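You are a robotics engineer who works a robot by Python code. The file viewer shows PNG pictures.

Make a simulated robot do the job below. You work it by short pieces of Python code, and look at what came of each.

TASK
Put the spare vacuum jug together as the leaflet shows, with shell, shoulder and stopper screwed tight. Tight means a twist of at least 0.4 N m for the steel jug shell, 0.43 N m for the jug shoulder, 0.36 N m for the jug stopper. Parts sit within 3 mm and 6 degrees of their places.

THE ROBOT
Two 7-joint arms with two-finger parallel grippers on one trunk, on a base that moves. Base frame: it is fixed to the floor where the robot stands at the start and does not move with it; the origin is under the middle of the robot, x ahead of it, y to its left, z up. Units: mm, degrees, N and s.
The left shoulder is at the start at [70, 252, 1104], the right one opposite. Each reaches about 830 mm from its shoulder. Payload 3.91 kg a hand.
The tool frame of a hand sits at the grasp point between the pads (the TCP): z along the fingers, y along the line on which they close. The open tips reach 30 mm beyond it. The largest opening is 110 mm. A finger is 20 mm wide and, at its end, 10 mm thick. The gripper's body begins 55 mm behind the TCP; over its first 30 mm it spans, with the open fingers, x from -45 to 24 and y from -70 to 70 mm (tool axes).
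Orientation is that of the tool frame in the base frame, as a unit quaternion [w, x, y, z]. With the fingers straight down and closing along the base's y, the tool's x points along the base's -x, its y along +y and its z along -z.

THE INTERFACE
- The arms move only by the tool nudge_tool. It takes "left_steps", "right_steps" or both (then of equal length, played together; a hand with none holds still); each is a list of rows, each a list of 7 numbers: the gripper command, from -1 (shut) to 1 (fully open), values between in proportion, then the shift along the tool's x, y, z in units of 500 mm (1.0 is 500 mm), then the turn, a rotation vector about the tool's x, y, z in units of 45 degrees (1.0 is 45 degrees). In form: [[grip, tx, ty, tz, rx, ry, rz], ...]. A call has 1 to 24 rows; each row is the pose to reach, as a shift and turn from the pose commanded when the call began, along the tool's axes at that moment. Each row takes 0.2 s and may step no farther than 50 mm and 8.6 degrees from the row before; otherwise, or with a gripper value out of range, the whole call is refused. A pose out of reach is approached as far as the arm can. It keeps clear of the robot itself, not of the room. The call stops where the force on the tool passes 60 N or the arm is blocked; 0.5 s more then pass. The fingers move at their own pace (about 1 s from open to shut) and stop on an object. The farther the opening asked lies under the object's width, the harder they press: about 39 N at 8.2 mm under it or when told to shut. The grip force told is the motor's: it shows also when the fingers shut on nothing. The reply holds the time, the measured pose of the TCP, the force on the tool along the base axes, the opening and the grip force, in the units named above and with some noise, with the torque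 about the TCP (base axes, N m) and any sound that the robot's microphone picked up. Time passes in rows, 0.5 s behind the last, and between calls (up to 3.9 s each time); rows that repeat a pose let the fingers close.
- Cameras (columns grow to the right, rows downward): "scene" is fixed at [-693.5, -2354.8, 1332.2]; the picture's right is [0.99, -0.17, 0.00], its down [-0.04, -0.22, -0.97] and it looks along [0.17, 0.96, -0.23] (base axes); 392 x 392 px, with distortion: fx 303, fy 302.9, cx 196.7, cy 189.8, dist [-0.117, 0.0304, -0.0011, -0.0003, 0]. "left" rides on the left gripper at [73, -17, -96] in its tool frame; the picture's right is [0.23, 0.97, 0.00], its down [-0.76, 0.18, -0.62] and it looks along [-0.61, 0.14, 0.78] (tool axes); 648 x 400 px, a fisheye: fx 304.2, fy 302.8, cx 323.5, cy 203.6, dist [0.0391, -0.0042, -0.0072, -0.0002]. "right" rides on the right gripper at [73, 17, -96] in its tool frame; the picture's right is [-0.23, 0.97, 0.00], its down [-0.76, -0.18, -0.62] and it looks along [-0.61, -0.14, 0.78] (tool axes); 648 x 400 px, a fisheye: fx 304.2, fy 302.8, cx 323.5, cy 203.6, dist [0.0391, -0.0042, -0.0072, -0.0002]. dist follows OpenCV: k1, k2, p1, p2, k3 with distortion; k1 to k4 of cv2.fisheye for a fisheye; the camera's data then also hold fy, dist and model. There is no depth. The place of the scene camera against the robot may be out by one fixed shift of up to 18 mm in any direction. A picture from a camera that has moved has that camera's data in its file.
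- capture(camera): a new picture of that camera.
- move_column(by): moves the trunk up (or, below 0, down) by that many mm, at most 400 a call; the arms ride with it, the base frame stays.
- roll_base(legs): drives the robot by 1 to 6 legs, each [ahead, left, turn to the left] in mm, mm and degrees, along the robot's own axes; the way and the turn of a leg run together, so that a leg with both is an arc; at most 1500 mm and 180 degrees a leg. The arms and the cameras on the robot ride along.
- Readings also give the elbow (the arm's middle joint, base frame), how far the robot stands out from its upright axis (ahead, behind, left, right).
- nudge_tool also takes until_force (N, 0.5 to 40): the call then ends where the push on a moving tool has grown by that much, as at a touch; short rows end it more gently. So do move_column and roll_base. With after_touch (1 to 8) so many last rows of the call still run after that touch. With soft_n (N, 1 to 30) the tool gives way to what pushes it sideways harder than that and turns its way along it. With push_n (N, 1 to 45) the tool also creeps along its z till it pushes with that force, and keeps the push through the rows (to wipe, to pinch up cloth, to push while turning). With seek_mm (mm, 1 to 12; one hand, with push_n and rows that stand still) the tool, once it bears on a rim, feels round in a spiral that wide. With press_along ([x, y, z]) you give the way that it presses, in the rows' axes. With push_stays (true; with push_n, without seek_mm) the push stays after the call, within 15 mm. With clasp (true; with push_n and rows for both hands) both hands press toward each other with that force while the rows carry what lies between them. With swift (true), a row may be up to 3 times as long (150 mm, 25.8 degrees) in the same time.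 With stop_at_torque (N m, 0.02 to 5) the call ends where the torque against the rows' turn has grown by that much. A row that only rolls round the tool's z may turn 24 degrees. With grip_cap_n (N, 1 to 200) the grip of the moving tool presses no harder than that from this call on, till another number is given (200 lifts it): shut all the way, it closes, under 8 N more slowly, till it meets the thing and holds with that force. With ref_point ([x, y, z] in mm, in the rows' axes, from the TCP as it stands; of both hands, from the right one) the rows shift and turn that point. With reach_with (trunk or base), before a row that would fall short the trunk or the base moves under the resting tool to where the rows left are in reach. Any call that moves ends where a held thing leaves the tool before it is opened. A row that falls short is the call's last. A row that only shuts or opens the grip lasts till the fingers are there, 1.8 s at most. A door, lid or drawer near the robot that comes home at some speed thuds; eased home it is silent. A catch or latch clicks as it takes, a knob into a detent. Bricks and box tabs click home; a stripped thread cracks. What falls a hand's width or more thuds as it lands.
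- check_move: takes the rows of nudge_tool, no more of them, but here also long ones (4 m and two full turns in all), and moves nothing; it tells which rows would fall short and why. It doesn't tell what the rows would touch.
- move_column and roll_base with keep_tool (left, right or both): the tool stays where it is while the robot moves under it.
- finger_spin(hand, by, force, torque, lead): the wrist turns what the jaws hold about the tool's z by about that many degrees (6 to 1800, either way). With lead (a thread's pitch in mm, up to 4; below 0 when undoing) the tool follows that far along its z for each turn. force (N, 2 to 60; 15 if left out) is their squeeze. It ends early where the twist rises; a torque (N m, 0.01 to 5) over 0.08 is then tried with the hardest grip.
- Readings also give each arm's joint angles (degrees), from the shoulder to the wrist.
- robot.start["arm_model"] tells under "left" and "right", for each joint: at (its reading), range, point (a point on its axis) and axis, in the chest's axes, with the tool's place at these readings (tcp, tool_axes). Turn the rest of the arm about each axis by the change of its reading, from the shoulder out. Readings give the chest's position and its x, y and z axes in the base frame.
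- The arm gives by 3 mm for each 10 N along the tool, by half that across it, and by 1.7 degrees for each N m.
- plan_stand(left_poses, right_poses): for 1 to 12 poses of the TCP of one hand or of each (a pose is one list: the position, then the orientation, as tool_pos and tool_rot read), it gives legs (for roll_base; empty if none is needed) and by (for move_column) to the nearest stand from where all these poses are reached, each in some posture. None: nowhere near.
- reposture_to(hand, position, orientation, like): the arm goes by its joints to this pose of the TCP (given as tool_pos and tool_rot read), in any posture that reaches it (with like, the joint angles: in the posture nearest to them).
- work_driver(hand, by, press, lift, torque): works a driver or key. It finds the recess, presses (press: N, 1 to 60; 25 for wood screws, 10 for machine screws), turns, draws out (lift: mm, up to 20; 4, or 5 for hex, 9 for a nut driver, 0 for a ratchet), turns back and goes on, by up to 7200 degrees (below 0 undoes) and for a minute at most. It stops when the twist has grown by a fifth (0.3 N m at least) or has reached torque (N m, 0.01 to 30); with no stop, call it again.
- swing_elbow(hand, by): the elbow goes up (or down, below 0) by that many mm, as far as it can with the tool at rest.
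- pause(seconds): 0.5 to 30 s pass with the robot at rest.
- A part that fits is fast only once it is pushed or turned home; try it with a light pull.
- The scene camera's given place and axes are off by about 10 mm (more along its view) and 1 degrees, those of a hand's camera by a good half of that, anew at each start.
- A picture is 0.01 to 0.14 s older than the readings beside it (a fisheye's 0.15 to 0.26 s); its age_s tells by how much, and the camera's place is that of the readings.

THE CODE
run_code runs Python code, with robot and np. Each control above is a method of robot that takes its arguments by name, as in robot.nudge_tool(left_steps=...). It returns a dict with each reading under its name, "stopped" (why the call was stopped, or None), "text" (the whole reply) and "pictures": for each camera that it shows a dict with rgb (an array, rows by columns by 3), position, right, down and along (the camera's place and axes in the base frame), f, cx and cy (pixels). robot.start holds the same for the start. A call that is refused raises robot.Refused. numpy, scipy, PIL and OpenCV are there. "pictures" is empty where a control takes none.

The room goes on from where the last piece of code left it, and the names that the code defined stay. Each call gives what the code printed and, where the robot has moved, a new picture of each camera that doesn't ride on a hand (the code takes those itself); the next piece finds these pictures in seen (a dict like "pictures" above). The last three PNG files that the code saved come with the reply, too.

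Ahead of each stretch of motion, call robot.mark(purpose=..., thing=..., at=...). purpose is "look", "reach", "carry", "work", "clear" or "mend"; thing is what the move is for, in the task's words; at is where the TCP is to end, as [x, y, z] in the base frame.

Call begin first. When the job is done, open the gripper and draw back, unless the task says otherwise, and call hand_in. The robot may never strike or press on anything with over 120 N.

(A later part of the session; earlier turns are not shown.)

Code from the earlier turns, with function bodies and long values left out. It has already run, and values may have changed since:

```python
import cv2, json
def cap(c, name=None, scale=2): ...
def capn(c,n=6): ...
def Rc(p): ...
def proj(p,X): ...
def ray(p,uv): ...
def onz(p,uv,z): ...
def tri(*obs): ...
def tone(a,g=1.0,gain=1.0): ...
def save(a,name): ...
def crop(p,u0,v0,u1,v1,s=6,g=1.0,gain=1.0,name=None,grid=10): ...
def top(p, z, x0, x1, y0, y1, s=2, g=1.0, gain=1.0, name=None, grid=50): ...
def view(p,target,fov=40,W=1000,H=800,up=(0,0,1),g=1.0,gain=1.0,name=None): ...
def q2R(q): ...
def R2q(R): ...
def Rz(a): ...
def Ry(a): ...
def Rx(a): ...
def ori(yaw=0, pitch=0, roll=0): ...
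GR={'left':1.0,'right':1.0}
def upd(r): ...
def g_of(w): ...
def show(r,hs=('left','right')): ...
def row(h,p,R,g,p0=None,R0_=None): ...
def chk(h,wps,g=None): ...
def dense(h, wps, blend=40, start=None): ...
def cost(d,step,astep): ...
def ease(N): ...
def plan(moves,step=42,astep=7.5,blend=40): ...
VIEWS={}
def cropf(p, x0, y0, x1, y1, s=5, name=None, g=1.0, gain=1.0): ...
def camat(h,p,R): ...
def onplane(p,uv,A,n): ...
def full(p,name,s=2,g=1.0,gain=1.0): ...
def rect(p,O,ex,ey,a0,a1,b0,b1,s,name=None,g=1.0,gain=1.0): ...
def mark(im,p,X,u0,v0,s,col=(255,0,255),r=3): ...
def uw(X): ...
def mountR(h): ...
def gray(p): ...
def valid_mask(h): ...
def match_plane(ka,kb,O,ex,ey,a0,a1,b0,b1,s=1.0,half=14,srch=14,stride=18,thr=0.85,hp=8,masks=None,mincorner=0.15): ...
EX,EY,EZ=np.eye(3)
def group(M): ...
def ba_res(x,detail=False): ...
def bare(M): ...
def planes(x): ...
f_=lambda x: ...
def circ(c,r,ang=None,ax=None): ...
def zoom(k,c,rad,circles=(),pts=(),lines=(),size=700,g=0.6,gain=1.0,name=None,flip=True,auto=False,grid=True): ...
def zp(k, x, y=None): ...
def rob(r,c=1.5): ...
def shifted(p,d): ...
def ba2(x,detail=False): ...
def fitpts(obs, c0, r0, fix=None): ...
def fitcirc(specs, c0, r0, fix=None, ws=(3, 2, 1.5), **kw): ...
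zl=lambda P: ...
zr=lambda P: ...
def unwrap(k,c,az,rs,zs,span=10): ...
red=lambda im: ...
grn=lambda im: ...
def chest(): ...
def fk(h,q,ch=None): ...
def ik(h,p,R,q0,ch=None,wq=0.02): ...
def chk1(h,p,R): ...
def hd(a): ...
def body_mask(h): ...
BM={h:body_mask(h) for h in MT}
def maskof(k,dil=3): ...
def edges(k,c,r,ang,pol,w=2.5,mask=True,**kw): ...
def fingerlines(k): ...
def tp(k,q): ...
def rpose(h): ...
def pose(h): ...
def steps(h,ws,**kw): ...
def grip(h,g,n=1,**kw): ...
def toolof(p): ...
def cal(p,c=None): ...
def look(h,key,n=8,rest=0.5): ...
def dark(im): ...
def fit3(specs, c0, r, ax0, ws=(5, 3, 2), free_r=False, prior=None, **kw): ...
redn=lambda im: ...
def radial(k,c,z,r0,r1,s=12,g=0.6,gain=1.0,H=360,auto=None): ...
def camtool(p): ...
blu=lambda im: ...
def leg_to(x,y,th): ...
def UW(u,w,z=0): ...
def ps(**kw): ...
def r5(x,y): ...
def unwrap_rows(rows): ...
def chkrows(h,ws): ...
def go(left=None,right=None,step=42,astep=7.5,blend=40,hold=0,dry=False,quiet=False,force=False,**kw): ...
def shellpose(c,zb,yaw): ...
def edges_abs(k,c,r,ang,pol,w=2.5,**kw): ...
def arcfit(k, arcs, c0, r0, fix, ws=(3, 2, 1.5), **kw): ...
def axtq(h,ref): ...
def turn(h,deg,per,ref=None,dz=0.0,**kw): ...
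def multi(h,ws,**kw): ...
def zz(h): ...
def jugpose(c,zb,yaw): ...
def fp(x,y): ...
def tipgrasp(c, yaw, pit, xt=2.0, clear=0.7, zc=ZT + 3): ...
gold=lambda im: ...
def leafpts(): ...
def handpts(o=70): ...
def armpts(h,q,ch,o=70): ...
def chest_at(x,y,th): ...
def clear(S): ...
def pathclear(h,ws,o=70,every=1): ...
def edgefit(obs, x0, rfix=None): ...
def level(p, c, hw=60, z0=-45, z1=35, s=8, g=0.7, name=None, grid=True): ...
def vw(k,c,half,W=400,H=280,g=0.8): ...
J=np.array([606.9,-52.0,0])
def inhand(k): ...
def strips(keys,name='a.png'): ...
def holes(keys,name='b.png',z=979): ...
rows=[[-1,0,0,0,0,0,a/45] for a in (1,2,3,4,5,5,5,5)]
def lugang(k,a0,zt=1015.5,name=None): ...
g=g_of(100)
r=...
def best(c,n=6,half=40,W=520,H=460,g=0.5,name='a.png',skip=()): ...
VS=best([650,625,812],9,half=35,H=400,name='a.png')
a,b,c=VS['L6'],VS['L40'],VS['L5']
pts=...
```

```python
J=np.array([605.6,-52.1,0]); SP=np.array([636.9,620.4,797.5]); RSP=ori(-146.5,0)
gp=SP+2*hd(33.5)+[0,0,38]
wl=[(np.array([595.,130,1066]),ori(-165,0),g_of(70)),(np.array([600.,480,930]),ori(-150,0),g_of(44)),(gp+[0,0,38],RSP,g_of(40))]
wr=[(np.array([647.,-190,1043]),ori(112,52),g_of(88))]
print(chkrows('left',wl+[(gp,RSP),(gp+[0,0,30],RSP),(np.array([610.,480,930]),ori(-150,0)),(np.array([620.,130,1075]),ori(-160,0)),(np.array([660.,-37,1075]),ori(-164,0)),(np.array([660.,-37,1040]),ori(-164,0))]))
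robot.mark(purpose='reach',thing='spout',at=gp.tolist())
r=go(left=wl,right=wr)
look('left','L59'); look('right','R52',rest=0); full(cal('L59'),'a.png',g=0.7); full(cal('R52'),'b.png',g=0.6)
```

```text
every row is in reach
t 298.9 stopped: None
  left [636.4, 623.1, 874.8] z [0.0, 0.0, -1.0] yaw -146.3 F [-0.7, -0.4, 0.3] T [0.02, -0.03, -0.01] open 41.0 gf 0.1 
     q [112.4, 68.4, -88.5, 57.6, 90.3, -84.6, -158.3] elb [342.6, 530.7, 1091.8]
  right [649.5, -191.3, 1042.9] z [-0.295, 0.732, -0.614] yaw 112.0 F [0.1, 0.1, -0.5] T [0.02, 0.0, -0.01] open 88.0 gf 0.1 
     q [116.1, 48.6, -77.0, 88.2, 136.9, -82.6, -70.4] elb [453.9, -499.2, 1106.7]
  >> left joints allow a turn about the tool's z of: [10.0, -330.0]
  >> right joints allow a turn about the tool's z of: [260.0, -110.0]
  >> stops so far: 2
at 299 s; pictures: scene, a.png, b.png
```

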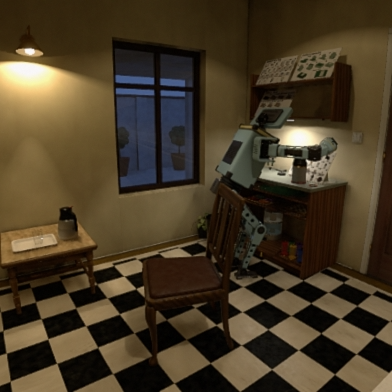

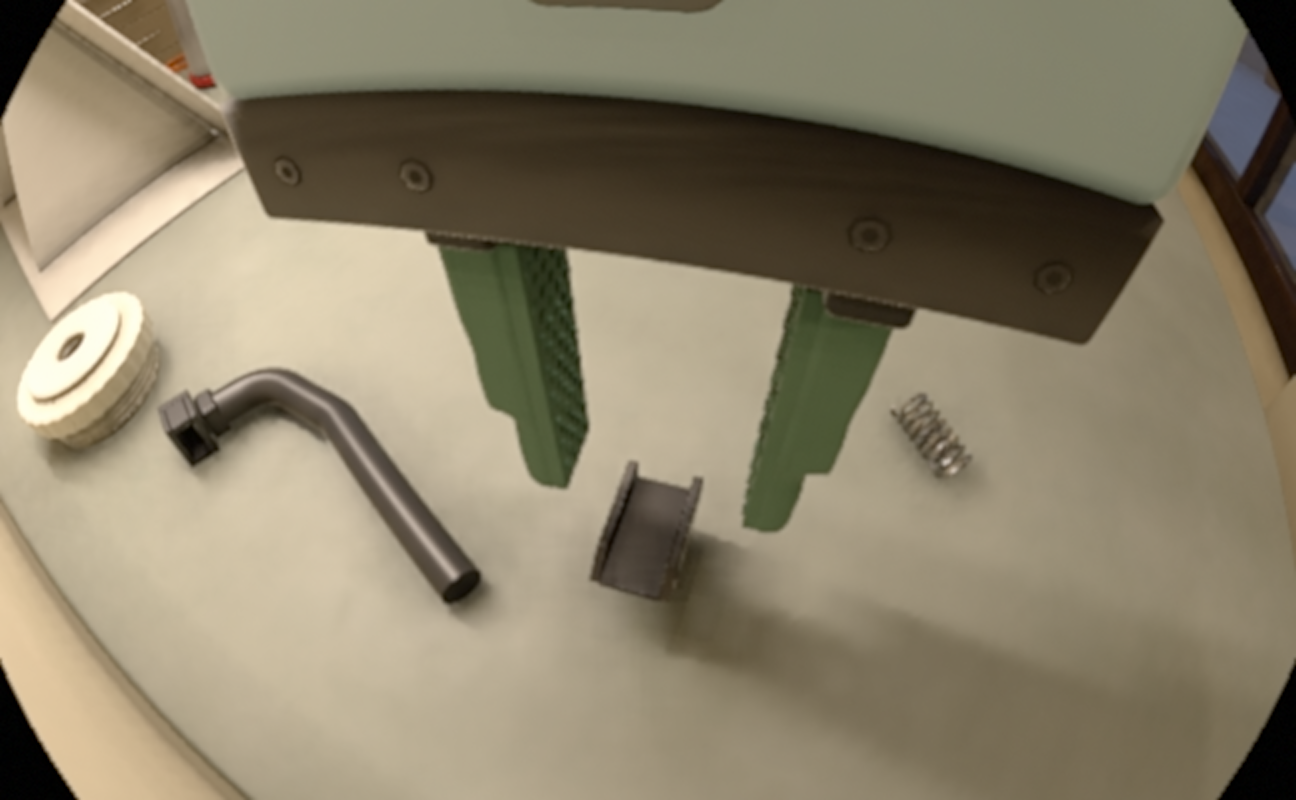

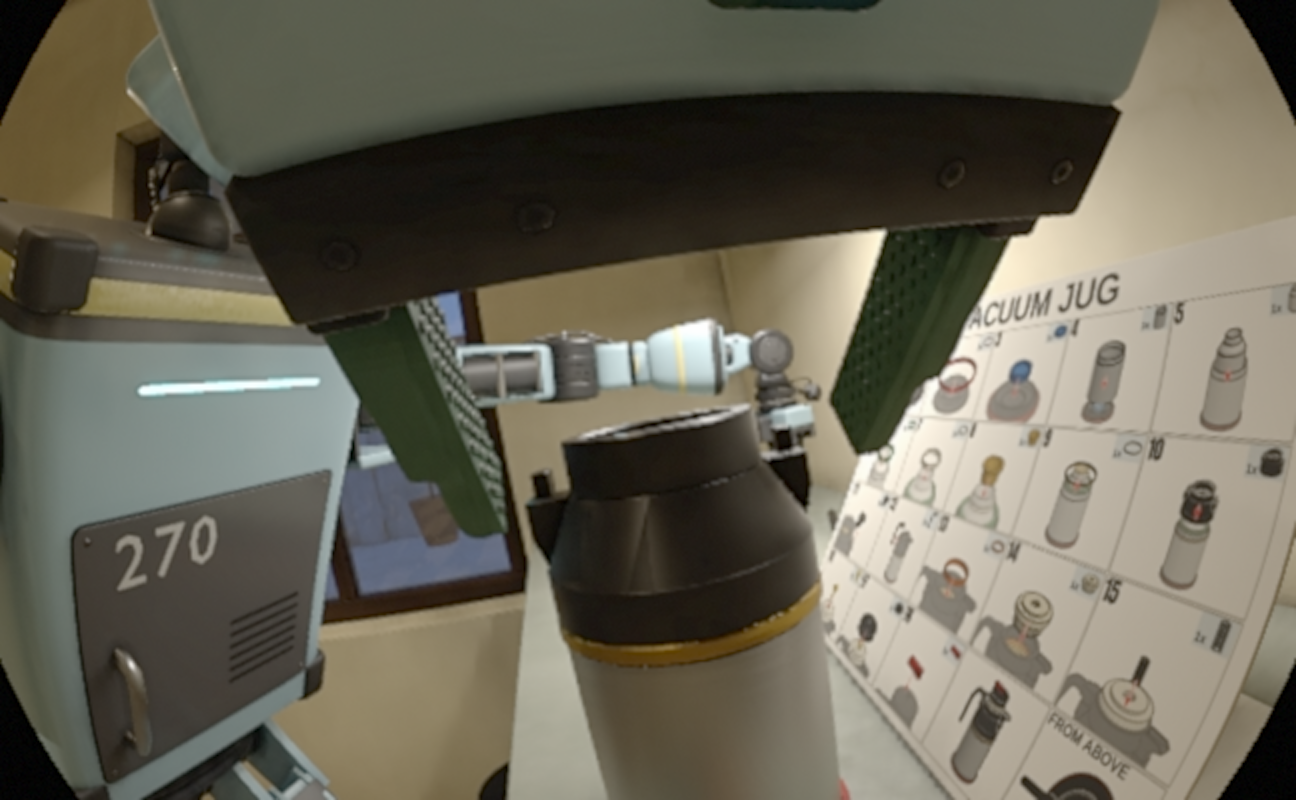

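```python
k='L59'; p=cal(k); v=vw(k,[643,624,818],28,W=800,H=800,g=0.55); save(v['rgb'],'a.png')
im=rect(p,np.array([643,624,823.]),hd(33.5-90),hd(33.5),-25,25,-30,30,14,g=0.55).copy()
for a in range(-20,21,10):
    for b in range(-20,21,10): cv2.drawMarker(im,(int((a+25)*14),int((30-b)*14)),(0,255,255),cv2.MARKER_CROSS,7,1)
save(im,'b.png')
top(p,805,665,800,455,625,s=6,g=0.55,grid=10,name='c.png');
```

```text
at 299 s; pictures: a.png, b.png, c.png
```

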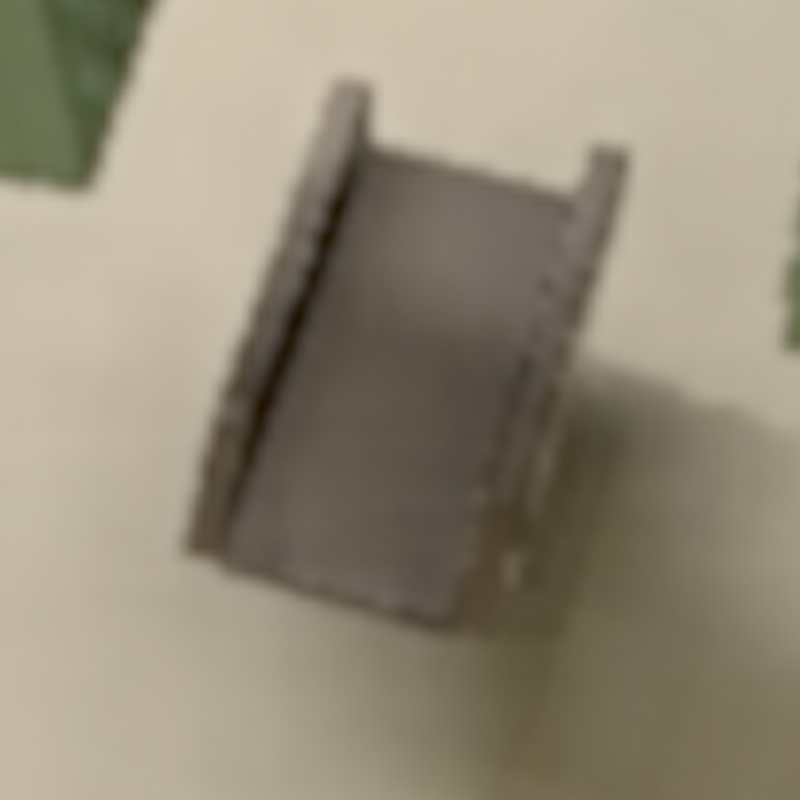

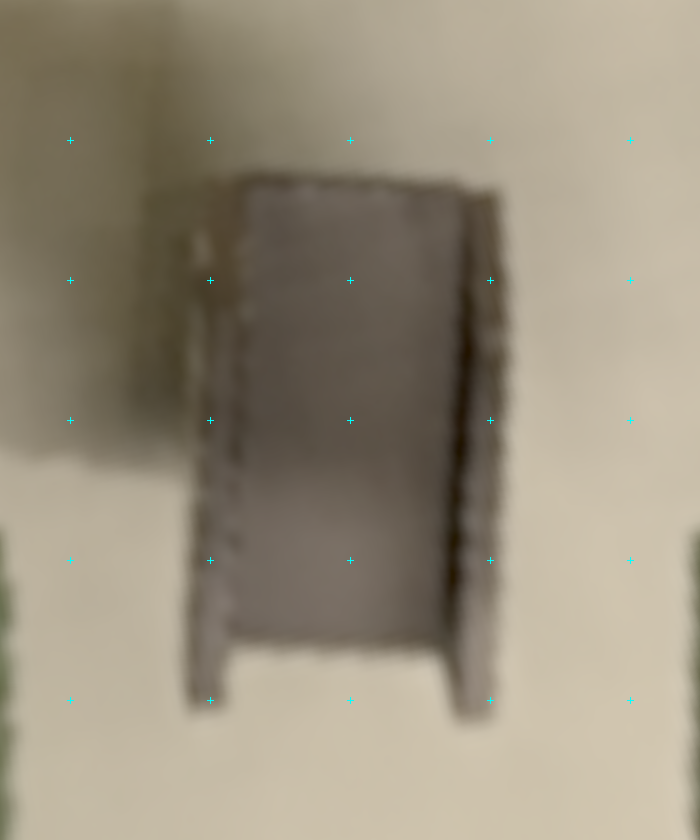

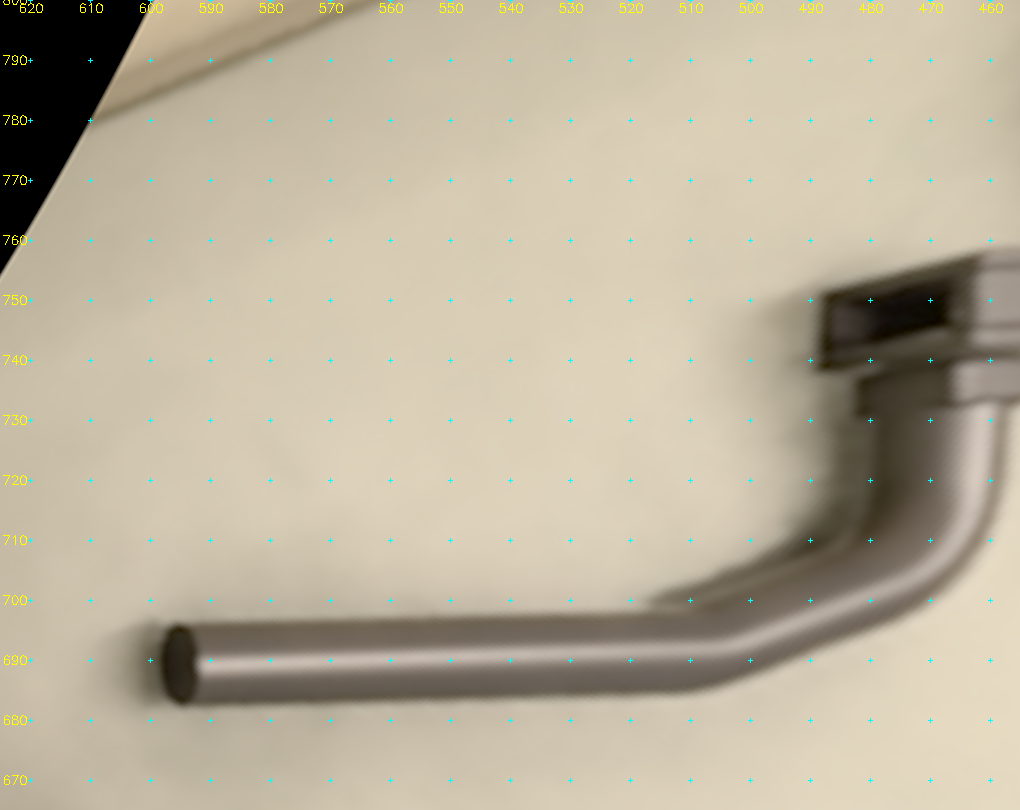

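```python
RSP=ori(-148.3,0); gp=np.array([634.9,619.4,836.5])
r=steps('left',[(gp+[0.3,1,26],RSP,g_of(38)),(gp+[0,0,12],RSP,g_of(35)),(gp+[0,0,3],RSP,g_of(33)),(gp,RSP,g_of(33)),(gp,RSP,-1)])
look('left','L60'); full(cal('L60'),'a.png',g=0.7)
```

```text
t 301.0 stopped: None
  left [635.1, 617.7, 834.7] z [0.002, -0.006, -1.0] yaw -148.3 F [0.5, 0.2, 2.1] T [-0.01, 0.01, 0.05] open 20.6 gf 38.9 
     q [110.5, 67.7, -93.1, 56.9, 93.7, -79.0, -160.5] elb [347.3, 527.1, 1082.6]
  >> left joints allow a turn about the tool's z of: [10.0, -330.0]
  >> stops so far: 2
at 302 s; pictures: scene, a.png
```

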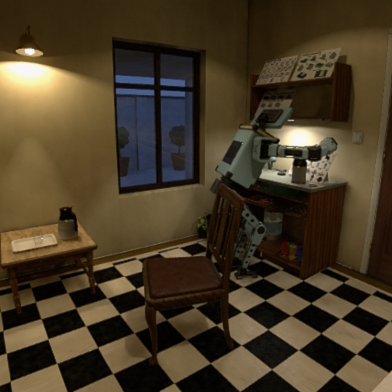

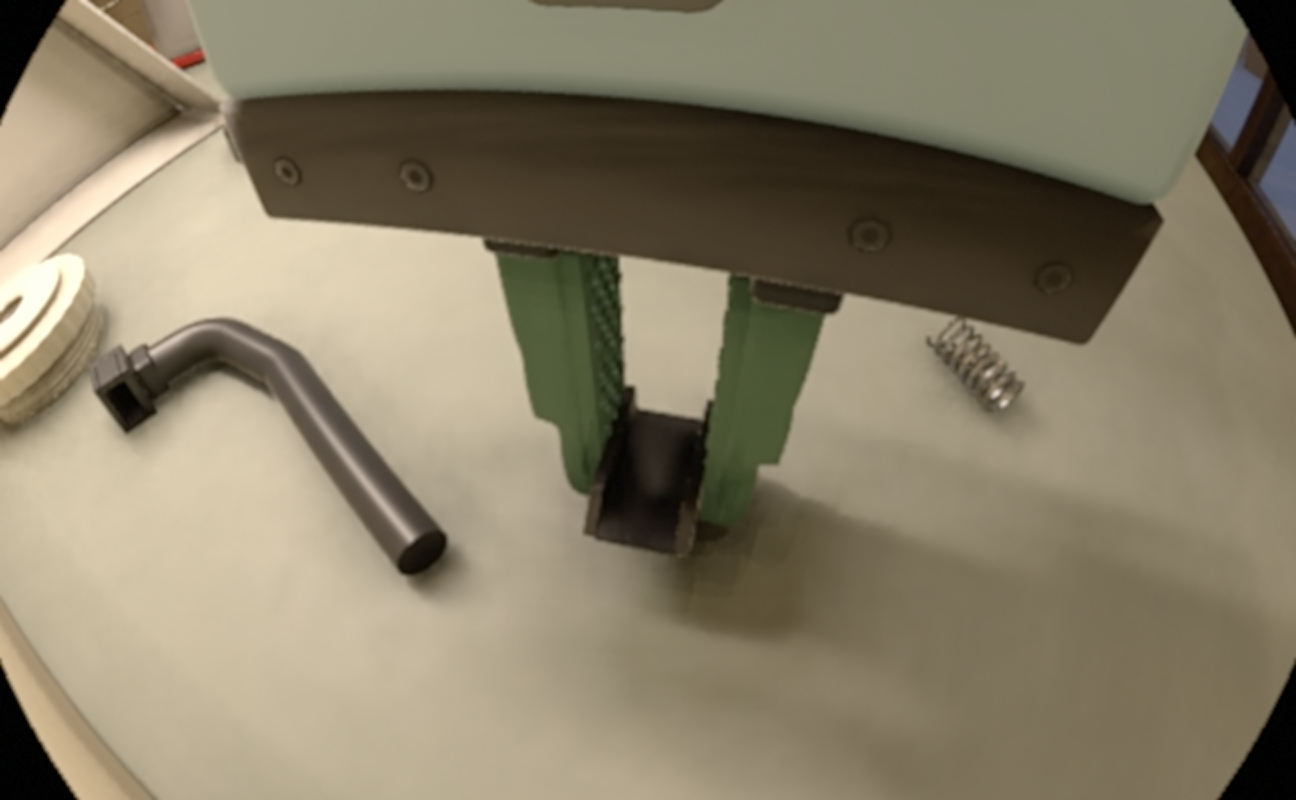

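```python
p0,R0=pose('left'); PG=np.array([658.6,-37.6,1015.]); RPG=ori(-164.3,0)
ph=PG+3.5*hd(15.7)+[0,0,43]
robot.mark(purpose='carry',thing='spout',at=(ph-[0,0,18]).tolist())
r=go(left=[(p0+[-2,-4,30],RSP,-1),(np.array([610.,470,935]),ori(-152,0),-1),(np.array([635.,130,1078]),ori(-161,0),-1),(ph+[0,0,20],RPG,-1),(ph,RPG,-1)],blend=15,step=38)
look('left','L61'); look('right','R53',rest=0); full(cal('L61'),'a.png',g=0.6)
def radview(k,c,a,r0,r1,z0,z1,s=14,g=0.5,name=None):
    # picture on the upright plane through c along heading a (to the right)
    im=rect(cal(k),np.array([c[0],c[1],0.]),hd(a),EZ,r0,r1,z0,z1,s,g=g).copy()
    for x in range(int(np.ceil(r0/5))*5,int(r1)+1,5):
        if x%10==0: cv2.putText(im,str(x),(int((x-r0)*s)-10,12),0,0.45,(255,255,0),1)
        for z in range(int(np.ceil(z0/5))*5,int(z1)+1,5):
            cv2.drawMarker(im,(int((x-r0)*s),int((z1-z)*s)),(0,255,255),cv2.MARKER_CROSS,5 if (x%10==0 and z%10==0) else 1,1)
            if x==int(np.ceil(r0/5))*5 and z%10==0: cv2.putText(im,str(z),(2,int((z1-z)*s)+4),0,0.45,(255,255,0),1)
    if name: save(im,name)
    return im
radview('R53',J,15.7,30,95,990,1055,name='b.png');
```

```text
t 306.4 stopped: None
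  left [660.9, -37.1, 1055.9] z [-0.0, 0.002, -1.0] yaw -164.4 F [1.0, 0.2, 0.4] T [0.0, -0.03, 0.01] open 20.7 gf 39.1 
     q [133.2, 5.1, -85.5, 73.2, 101.8, -99.4, -95.9] elb [523.0, 234.9, 1192.3]
  >> left joints allow a turn about the tool's z of: [70.0, -290.0]
  >> stops so far: 2
at 307 s; pictures: scene, a.png, b.png
```

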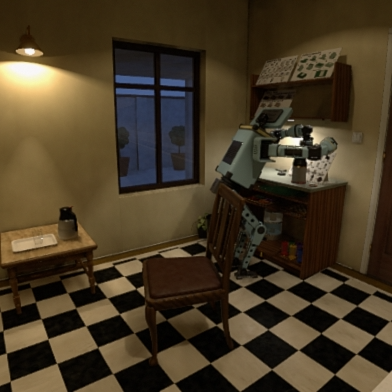

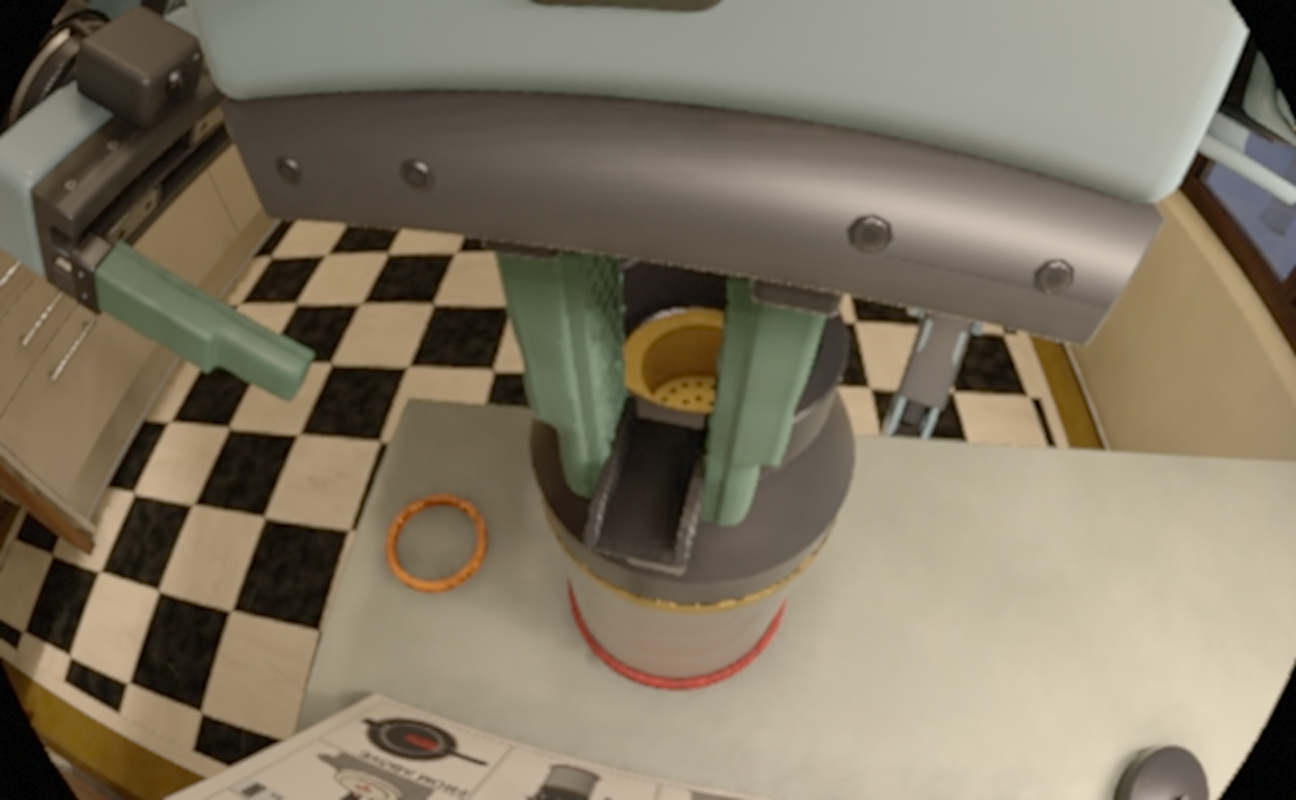

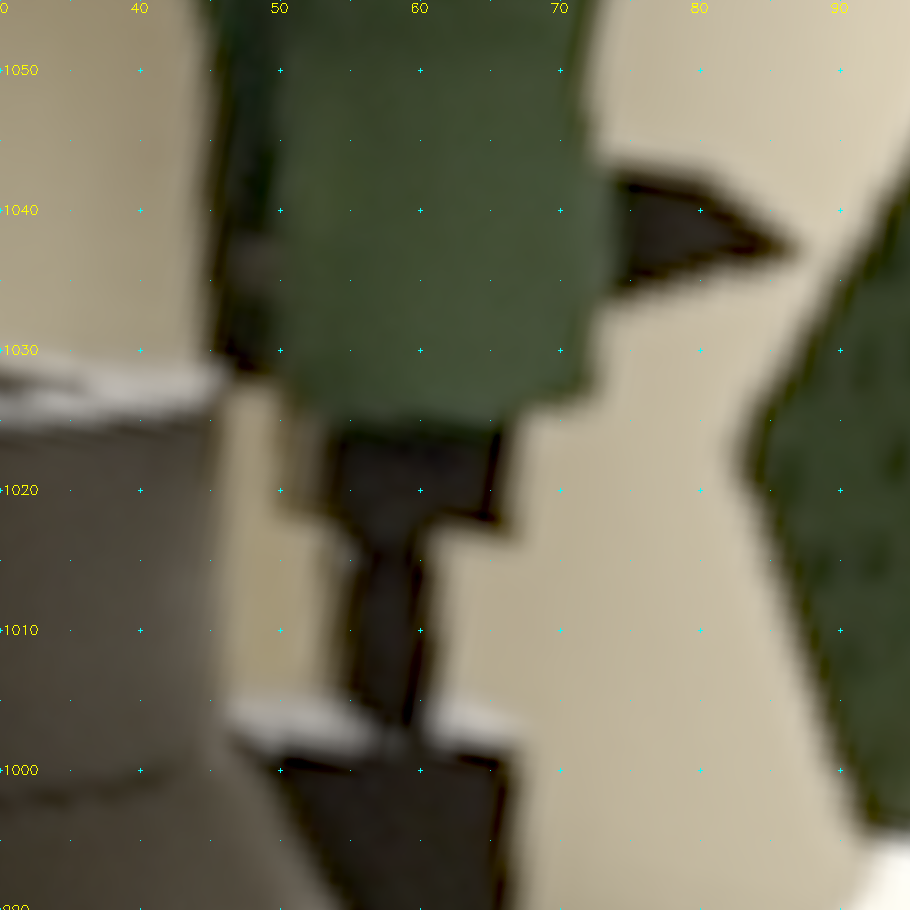

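```python
a=cropf(VIEWS['L60'],275,180,375,300,s=7,g=0.5); b=cropf(VIEWS['L61'],275,180,375,300,s=7,g=0.5); save(np.hstack([a,b]),'a.png')
# jug position in both left views, from the sleeve holes and the red ring
for k in ('L58','L61'):
    t,R=toolof(VIEWS[k]); print(k,t)
    x=fitcirc([(k,(115,245),1)],J+[0,0,805],65,fix={'z':805},chan=red)
    x=fitcirc([(k,(115,245),1)],J+[0,0,805],65,fix={'z':805,'r':64.5},chan=red)
ims=[]
for k in ('L58','L61'):
    ims.append(top(cal(k),968,590,690,-125,25,s=5,g=0.6,grid=10))
save(np.hstack(ims),'b.png')
```

```text
L58 [ 607.4  -50.8 1062. ]
circle [601.67 -52.17 805.    67.15] res 0.16 n [37]
circle [604.38 -51.01 805.    64.5 ] res 0.17 n [38]
L61 [ 661.   -37.1 1055.7]
circle [604.4  -51.39 805.    65.17] res 0.11 n [44]
circle [605.15 -51.12 805.    64.5 ] res 0.12 n [44]
at 307 s; pictures: a.png, b.png
```

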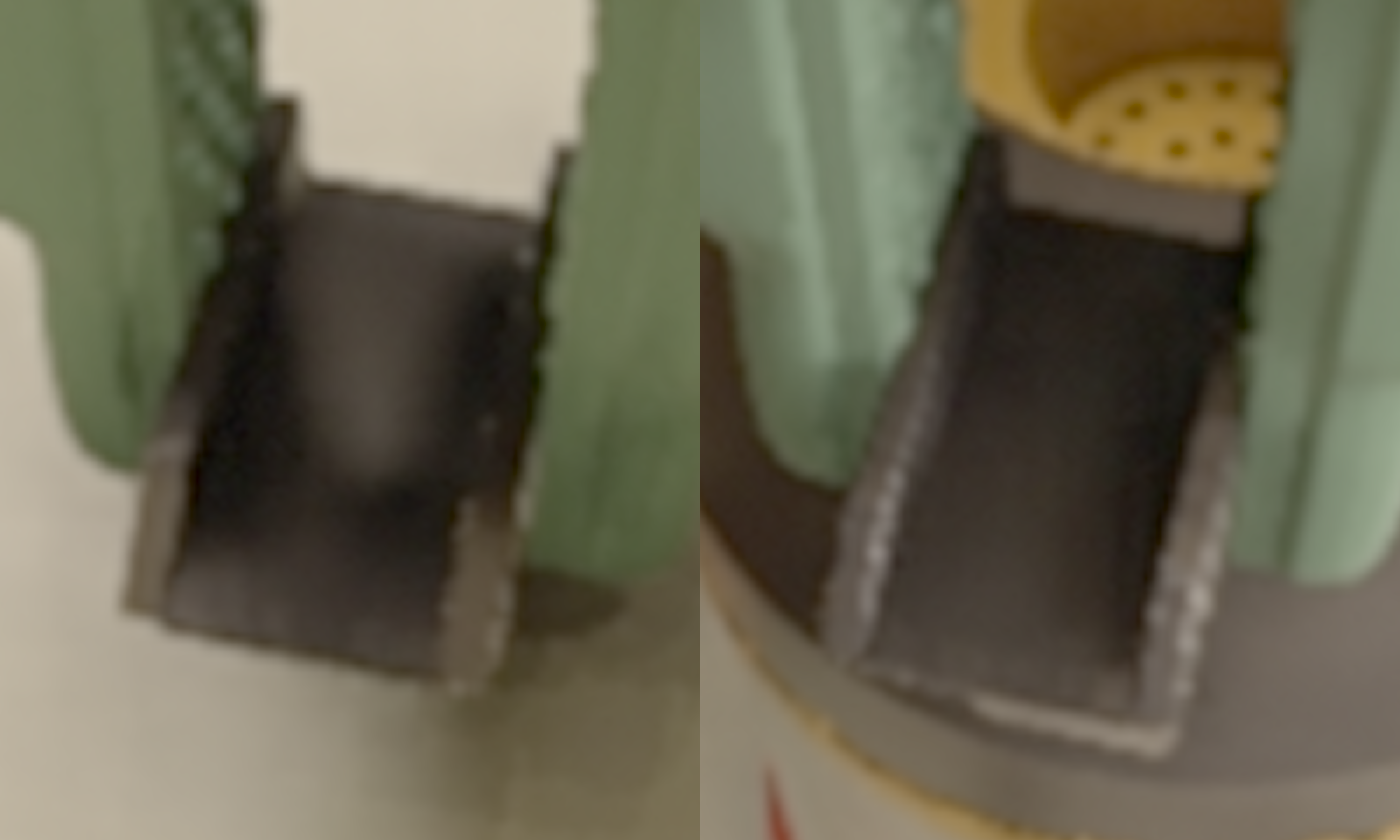

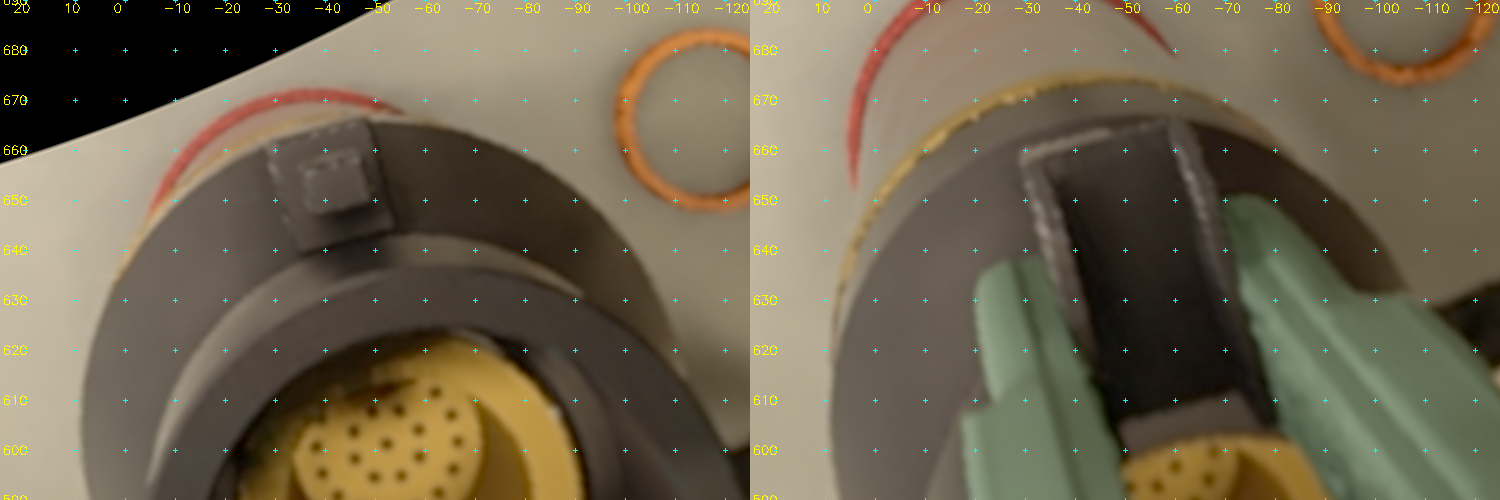

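```python
c0=np.array([636.9,620.4,797.5]); h=hd(32)
a=rect(cal('L6'),c0+9.5*hd(122),h,EZ,-20,40,-8,35,14,g=0.5)
t,R=toolof(VIEWS['L61']); c1=J+58*hd(15.7)+[0,0,1017.5]
b=rect(cal('R53'),c1-9.5*hd(105.7),hd(15.7),EZ,-20,40,-8,35,14,g=0.45)
for im in (a,b):
    for x in range(-20,41,5):
        for z in range(-5,36,5): cv2.drawMarker(im,(int((x+20)*14),int((35-z)*14)),(0,255,255),cv2.MARKER_CROSS,5 if (x%10==0 and z%10==0) else 1,1)
save(np.vstack([a,b]),'a.png')
```

```text
at 307 s; pictures: a.png
```

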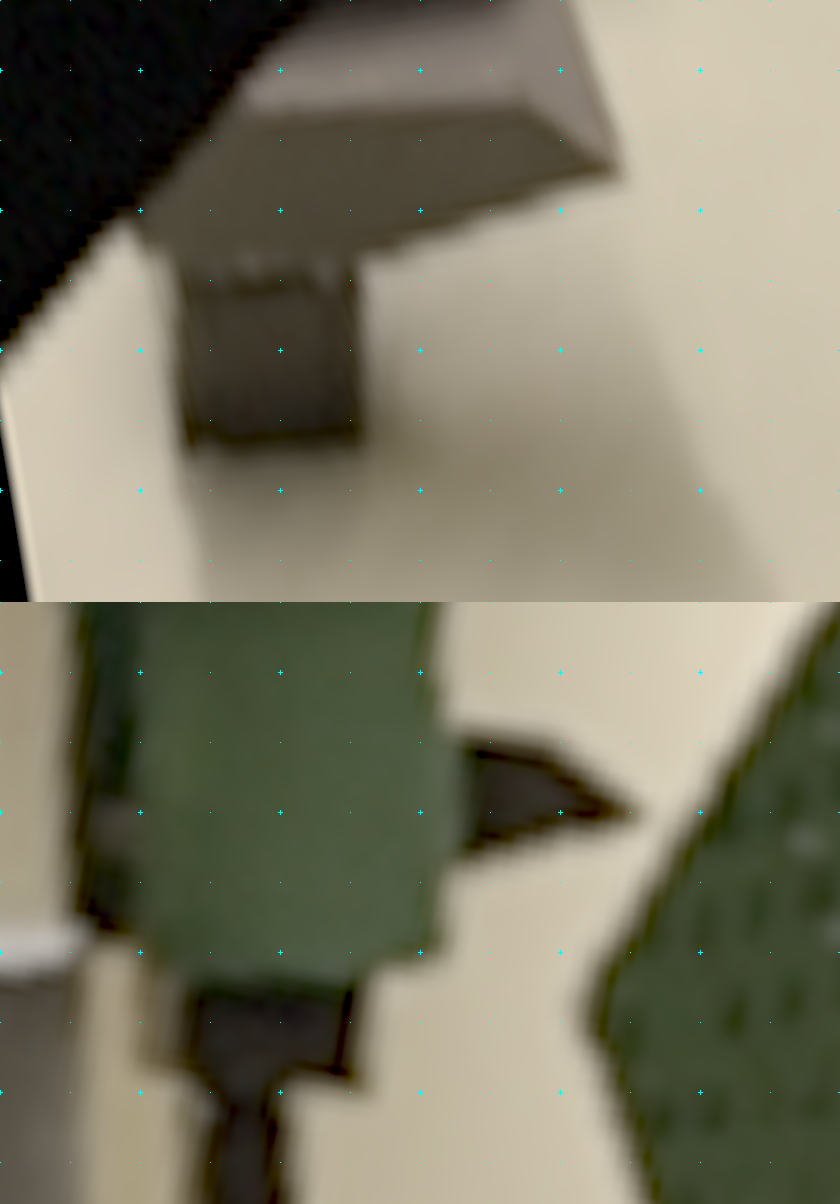

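```python
p0,R0=pose('left'); SPIN=np.array([-1.5,0,38.]); b0=p0+R0@SPIN; RP2=ori(-164.3,-3.2); b1=b0-1.4*hd(15.7)
robot.mark(purpose='work',thing='spout',at=(b1-[0,0,15]-RP2@SPIN).tolist())
r=steps('left',[(b1+[0,0,z]-RP2@SPIN,RP2) for z in (0.8,-1,-3,-5,-7,-9,-11,-13,-15,-17,-19)],until_force=6)
look('right','R54'); radview('R54',J,15.7,30,95,990,1055,name='b.png');
```

```text
t 309.7 stopped: stopped in row 11 (left hand): the force on the tool changed by as much as was asked; the commanded pose now lies on the row's line, as far along as the tool got
  left [659.1, -38.1, 1043.4] z [0.056, 0.016, -0.998] yaw -164.4 F [-0.3, -0.4, 0.5] T [0.0, 0.01, 0.01] open 20.7 gf 38.2 
     q [132.5, 6.0, -86.4, 77.5, 98.5, -97.4, -93.1] elb [524.8, 236.6, 1186.4]
  >> left joints allow a turn about the tool's z of: [80.0, -270.0]
  >> heard: snap
  >> stops so far: 2
  >> stopped in row 11 (left hand): the force on the tool changed by as much as was asked; the commanded pose now lies on the row's line, as far along as the tool got
at 310 s; pictures: scene, b.png
```

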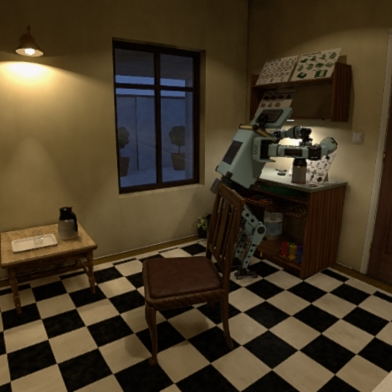

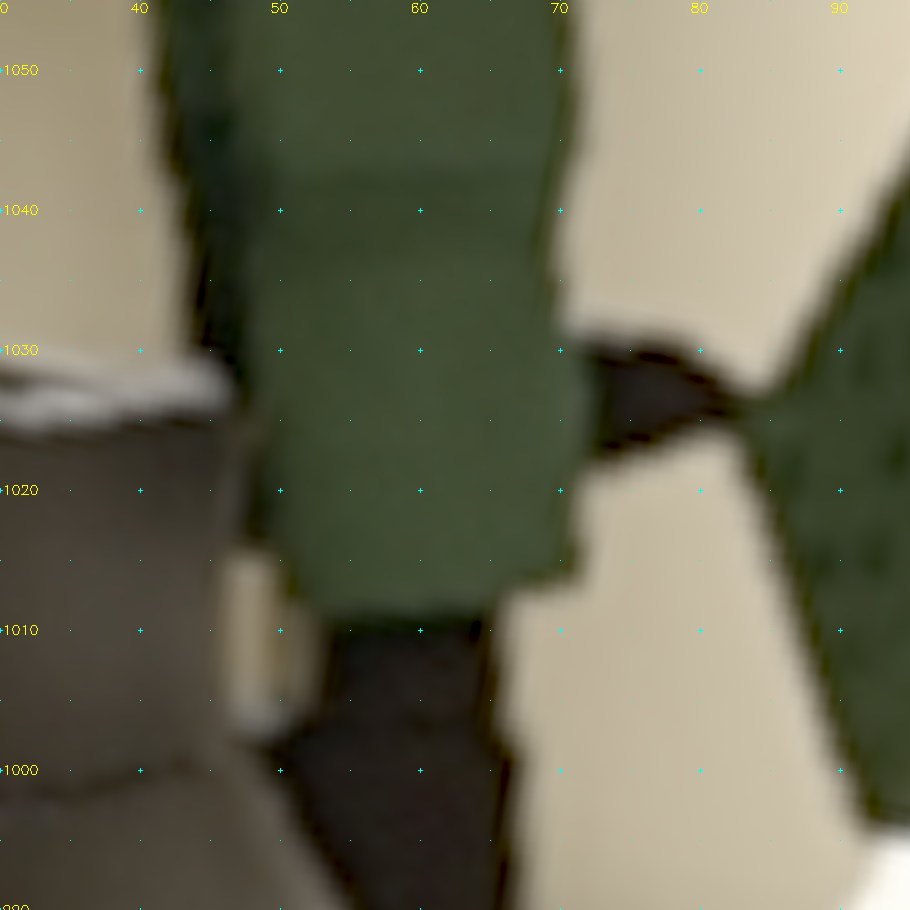

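```python
p0,R0=pose('left')
r=steps('left',[(p0-[0,0,3],R0),(p0-[0,0,6],R0),(p0-[0,0,6],R0),(p0-[0,0,6],R0)])
r=upd(robot.nudge_tool(left_steps=[[-1,0,0,-z/500,0,0,0] for z in (5,9,11,11,11)])); show(r,('left',))
look('right','R55',rest=0); a=radview('R54',J,15.7,20,95,935,1045,s=8); b=radview('R55',J,15.7,20,95,935,1045,s=8); save(np.hstack([a,b]),'b.png')
```

```text
t 311.0 stopped: None
  left [659.3, -37.8, 1043.3] z [0.056, 0.016, -0.998] yaw -164.5 F [0.0, -2.5, 11.3] T [0.0, -0.11, -0.02] open 20.7 gf 39.4 
     q [132.3, 6.0, -86.3, 77.4, 98.4, -97.5, -93.3] elb [525.9, 242.4, 1184.8]
  >> left joints allow a turn about the tool's z of: [80.0, -270.0]
  >> stops so far: 2
t 312.4 stopped: None
  left [657.9, -37.0, 1048.6] z [0.048, 0.019, -0.999] yaw -164.3 F [0.6, -0.4, 0.2] T [-0.01, -0.04, -0.04] open 20.7 gf 39.3 
     q [132.7, 5.7, -85.8, 76.7, 99.0, -98.5, -93.5] elb [525.2, 236.3, 1189.4]
  >> left joints allow a turn about the tool's z of: [70.0, -270.0]
  >> heard: pop
  >> stops so far: 2
at 312 s; pictures: scene, b.png
```

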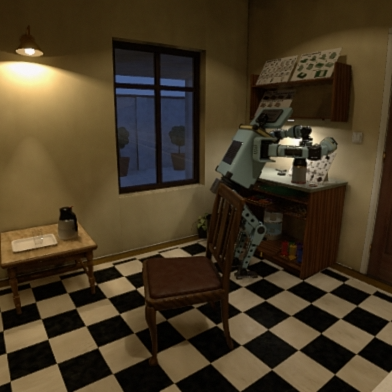

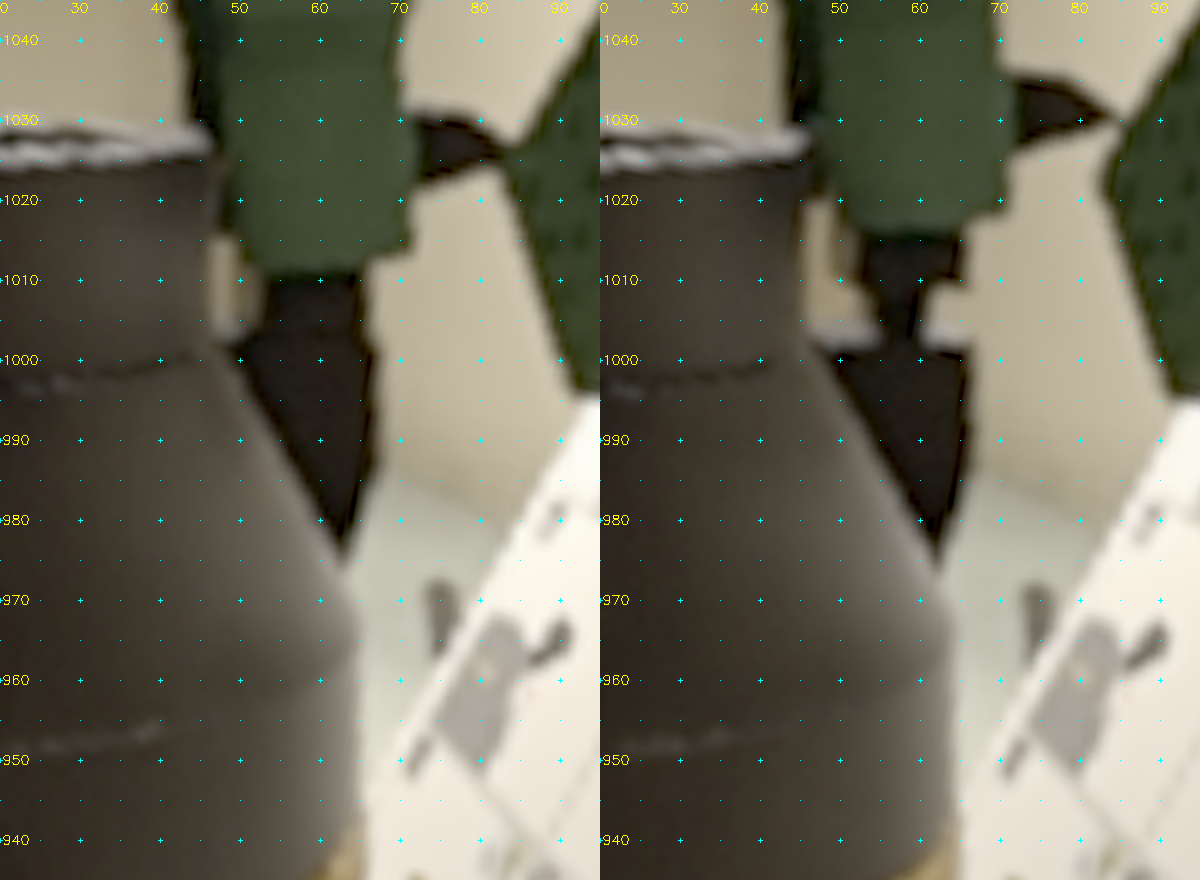

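```python
robot.mark(purpose='mend',thing='spout',at=[659.,-38.,1043.])
rows=[[-1,0,0,0,0,0,0]]
p0,R0=pose('left')
r=steps('left',[(p0+[0,0,5],R0),(p0+[0,0,9],R0),(p0+[0.3,0,3],R0),(p0+[0.5,0,-1],R0),(p0+[0.6,0,-4],R0),(p0+[0.6,0,-6],R0),(p0+[0.6,0,-7],R0)])
r=upd(robot.nudge_tool(left_steps=[[-1,0,0,0,0,0,0]]*5,push_n=24)); show(r,('left',))
look('right','R56',rest=0); a=radview('R54',J,15.7,20,95,935,1045,s=8); b=radview('R56',J,15.7,20,95,935,1045,s=8); save(np.hstack([a,b]),'b.png')
```

```text
t 314.1 stopped: None
  left [658.3, -37.5, 1043.8] z [0.054, 0.018, -0.998] yaw -164.4 F [-0.3, 1.7, 3.9] T [-0.03, -0.11, -0.02] open 20.7 gf 38.9 
     q [132.0, 5.8, -85.8, 77.3, 98.0, -98.1, -93.1] elb [523.7, 236.8, 1180.9]
  >> left joints allow a turn about the tool's z of: [80.0, -270.0]
  >> heard: snap
  >> stops so far: 2
t 315.3 stopped: None
  left [658.4, -37.5, 1043.6] z [0.059, 0.014, -0.998] yaw -164.2 F [-0.7, 1.3, 23.9] T [0.11, -0.01, 0.01] open 20.7 gf 39.7 
     q [131.7, 5.8, -85.6, 77.1, 97.6, -98.1, -93.3] elb [527.4, 237.7, 1181.4]
  >> left joints allow a turn about the tool's z of: [80.0, -270.0]
  >> stops so far: 2
at 315 s; pictures: scene, b.png
```

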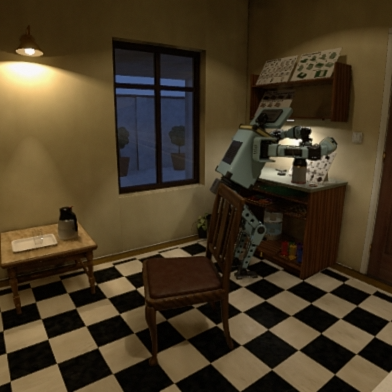

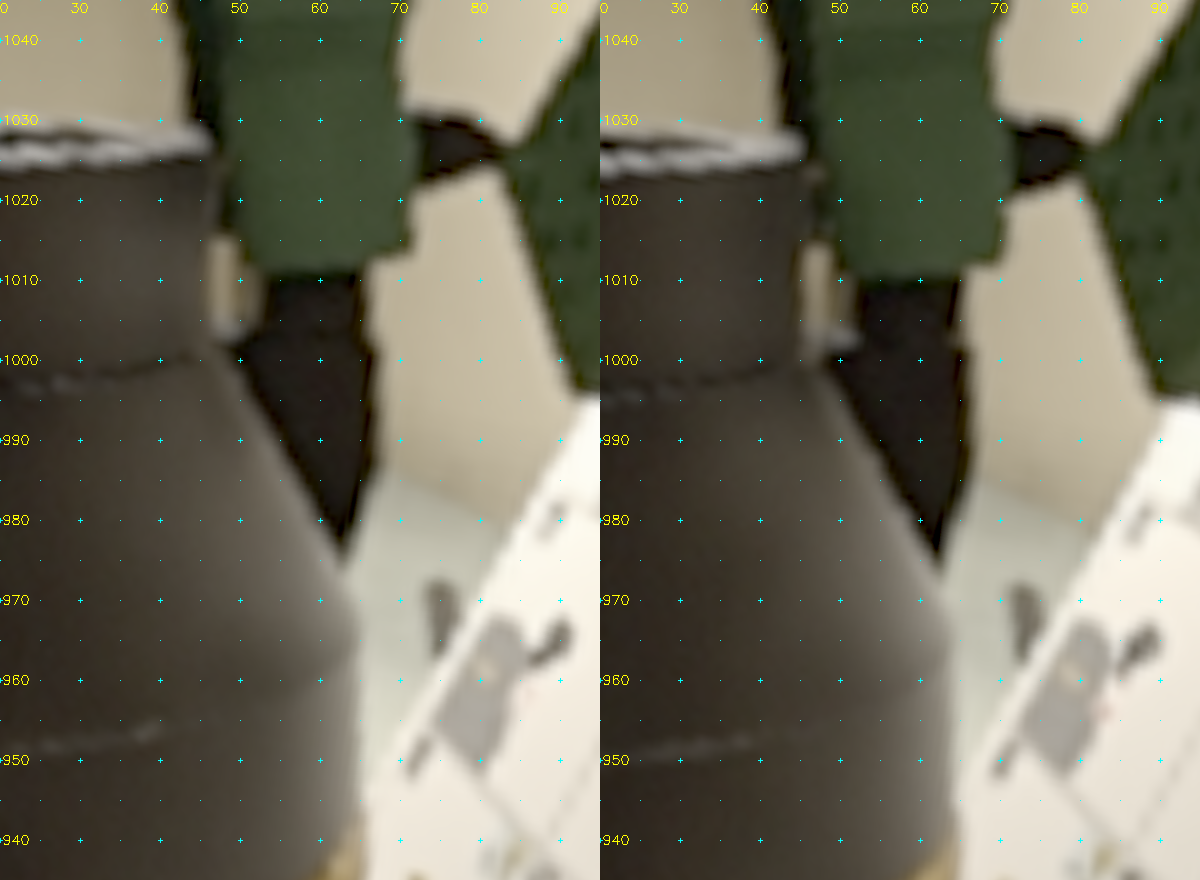

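```python
def ease_off(h,target,first,maxup=22,gain=0.3,stepmax=3.0,n=7):
    # raise the command until the upward force on the tool has fallen to `target`
    tot=0; dz=first
    for i in range(n):
        R=pose(h)[1]; t=R.T@np.array([0,0,dz])/500
        r=upd(robot.nudge_tool(**{h+'_steps':[[GR[h],*map(float,t),0,0,0]]*3})); tot+=dz
        F=r[h+'_ft_force']; heard=[l for l in r['text'].split('\n') if l.startswith('heard')]
        print(round(tot,1),r[h+'_tool_pos'],F,r[h+'_wrist_torque'],heard)
        if F[2]<=target+0.5 or heard or tot>=maxup: break
        dz=float(np.clip((F[2]-target)*gain,0.8,stepmax))
    return r
r=ease_off('left',-2.0,9)
```

```text
9 [658.3, -37.6, 1043.7] [-1.4, 1.1, 6.2] [0.04, -0.03, -0.02] []
11.5 [658.7, -38.0, 1043.8] [-1.8, 1.7, 2.2] [-0.02, -0.07, -0.1] []
12.7 [658.5, -37.7, 1043.8] [-0.8, 0.3, -0.6] [0.02, -0.16, -0.09] []
13.5 [658.5, -37.7, 1043.8] [-1.9, 0.7, -3.1] [0.03, -0.17, -0.07] []
at 318 s; pictures: scene
```

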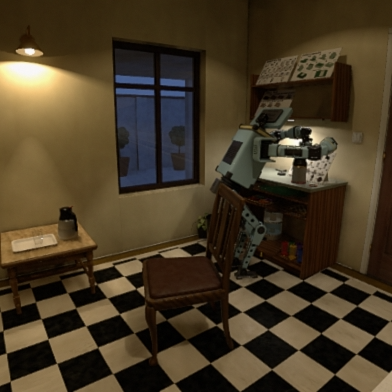

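```python
p0,R0=pose('left'); g=g_of(36)
robot.mark(purpose='clear',thing='spout',at=(p0+[3,1,32]).tolist())
r=steps('left',[(p0-[0,0,1],R0,-1),(p0-[0,0,1],R0,g),(p0+[2,0.5,14],R0,g),(p0+[3,1,32],R0,g)])
look('left','L62'); look('right','R57',rest=0)
radview('R57',J,15.7,-75,95,975,1050,s=8,name='c.png')
HB=np.array([748,474,808.])
VA=vw('L60',HB,28,W=700,H=700,g=0.5); VB=vw('L59',HB,28,W=700,H=700,g=0.5); save(np.hstack([VA['rgb'],VB['rgb']]),'a.png')
VC=vw('R7',HB,40,W=500,H=500,g=0.5); VD=vw('L38',HB,40,W=500,H=500,g=0.5); VE=vw('L41',HB,40,W=500,H=500,g=0.5); save(np.hstack([VC['rgb'],VD['rgb'],VE['rgb']]),'b.png')
```

```text
t 319.5 stopped: None
  left [663.2, -37.0, 1076.4] z [0.046, 0.018, -0.999] yaw -164.5 F [0.5, 0.3, 0.6] T [-0.02, -0.01, 0.02] open 35.7 gf 0.1 
     q [134.1, 4.4, -83.2, 72.8, 99.3, -101.8, -95.6] elb [524.3, 232.8, 1197.3]
  >> left joints allow a turn about the tool's z of: [70.0, -280.0]
  >> stops so far: 2
at 320 s; pictures: scene, c.png, a.png, b.png
```

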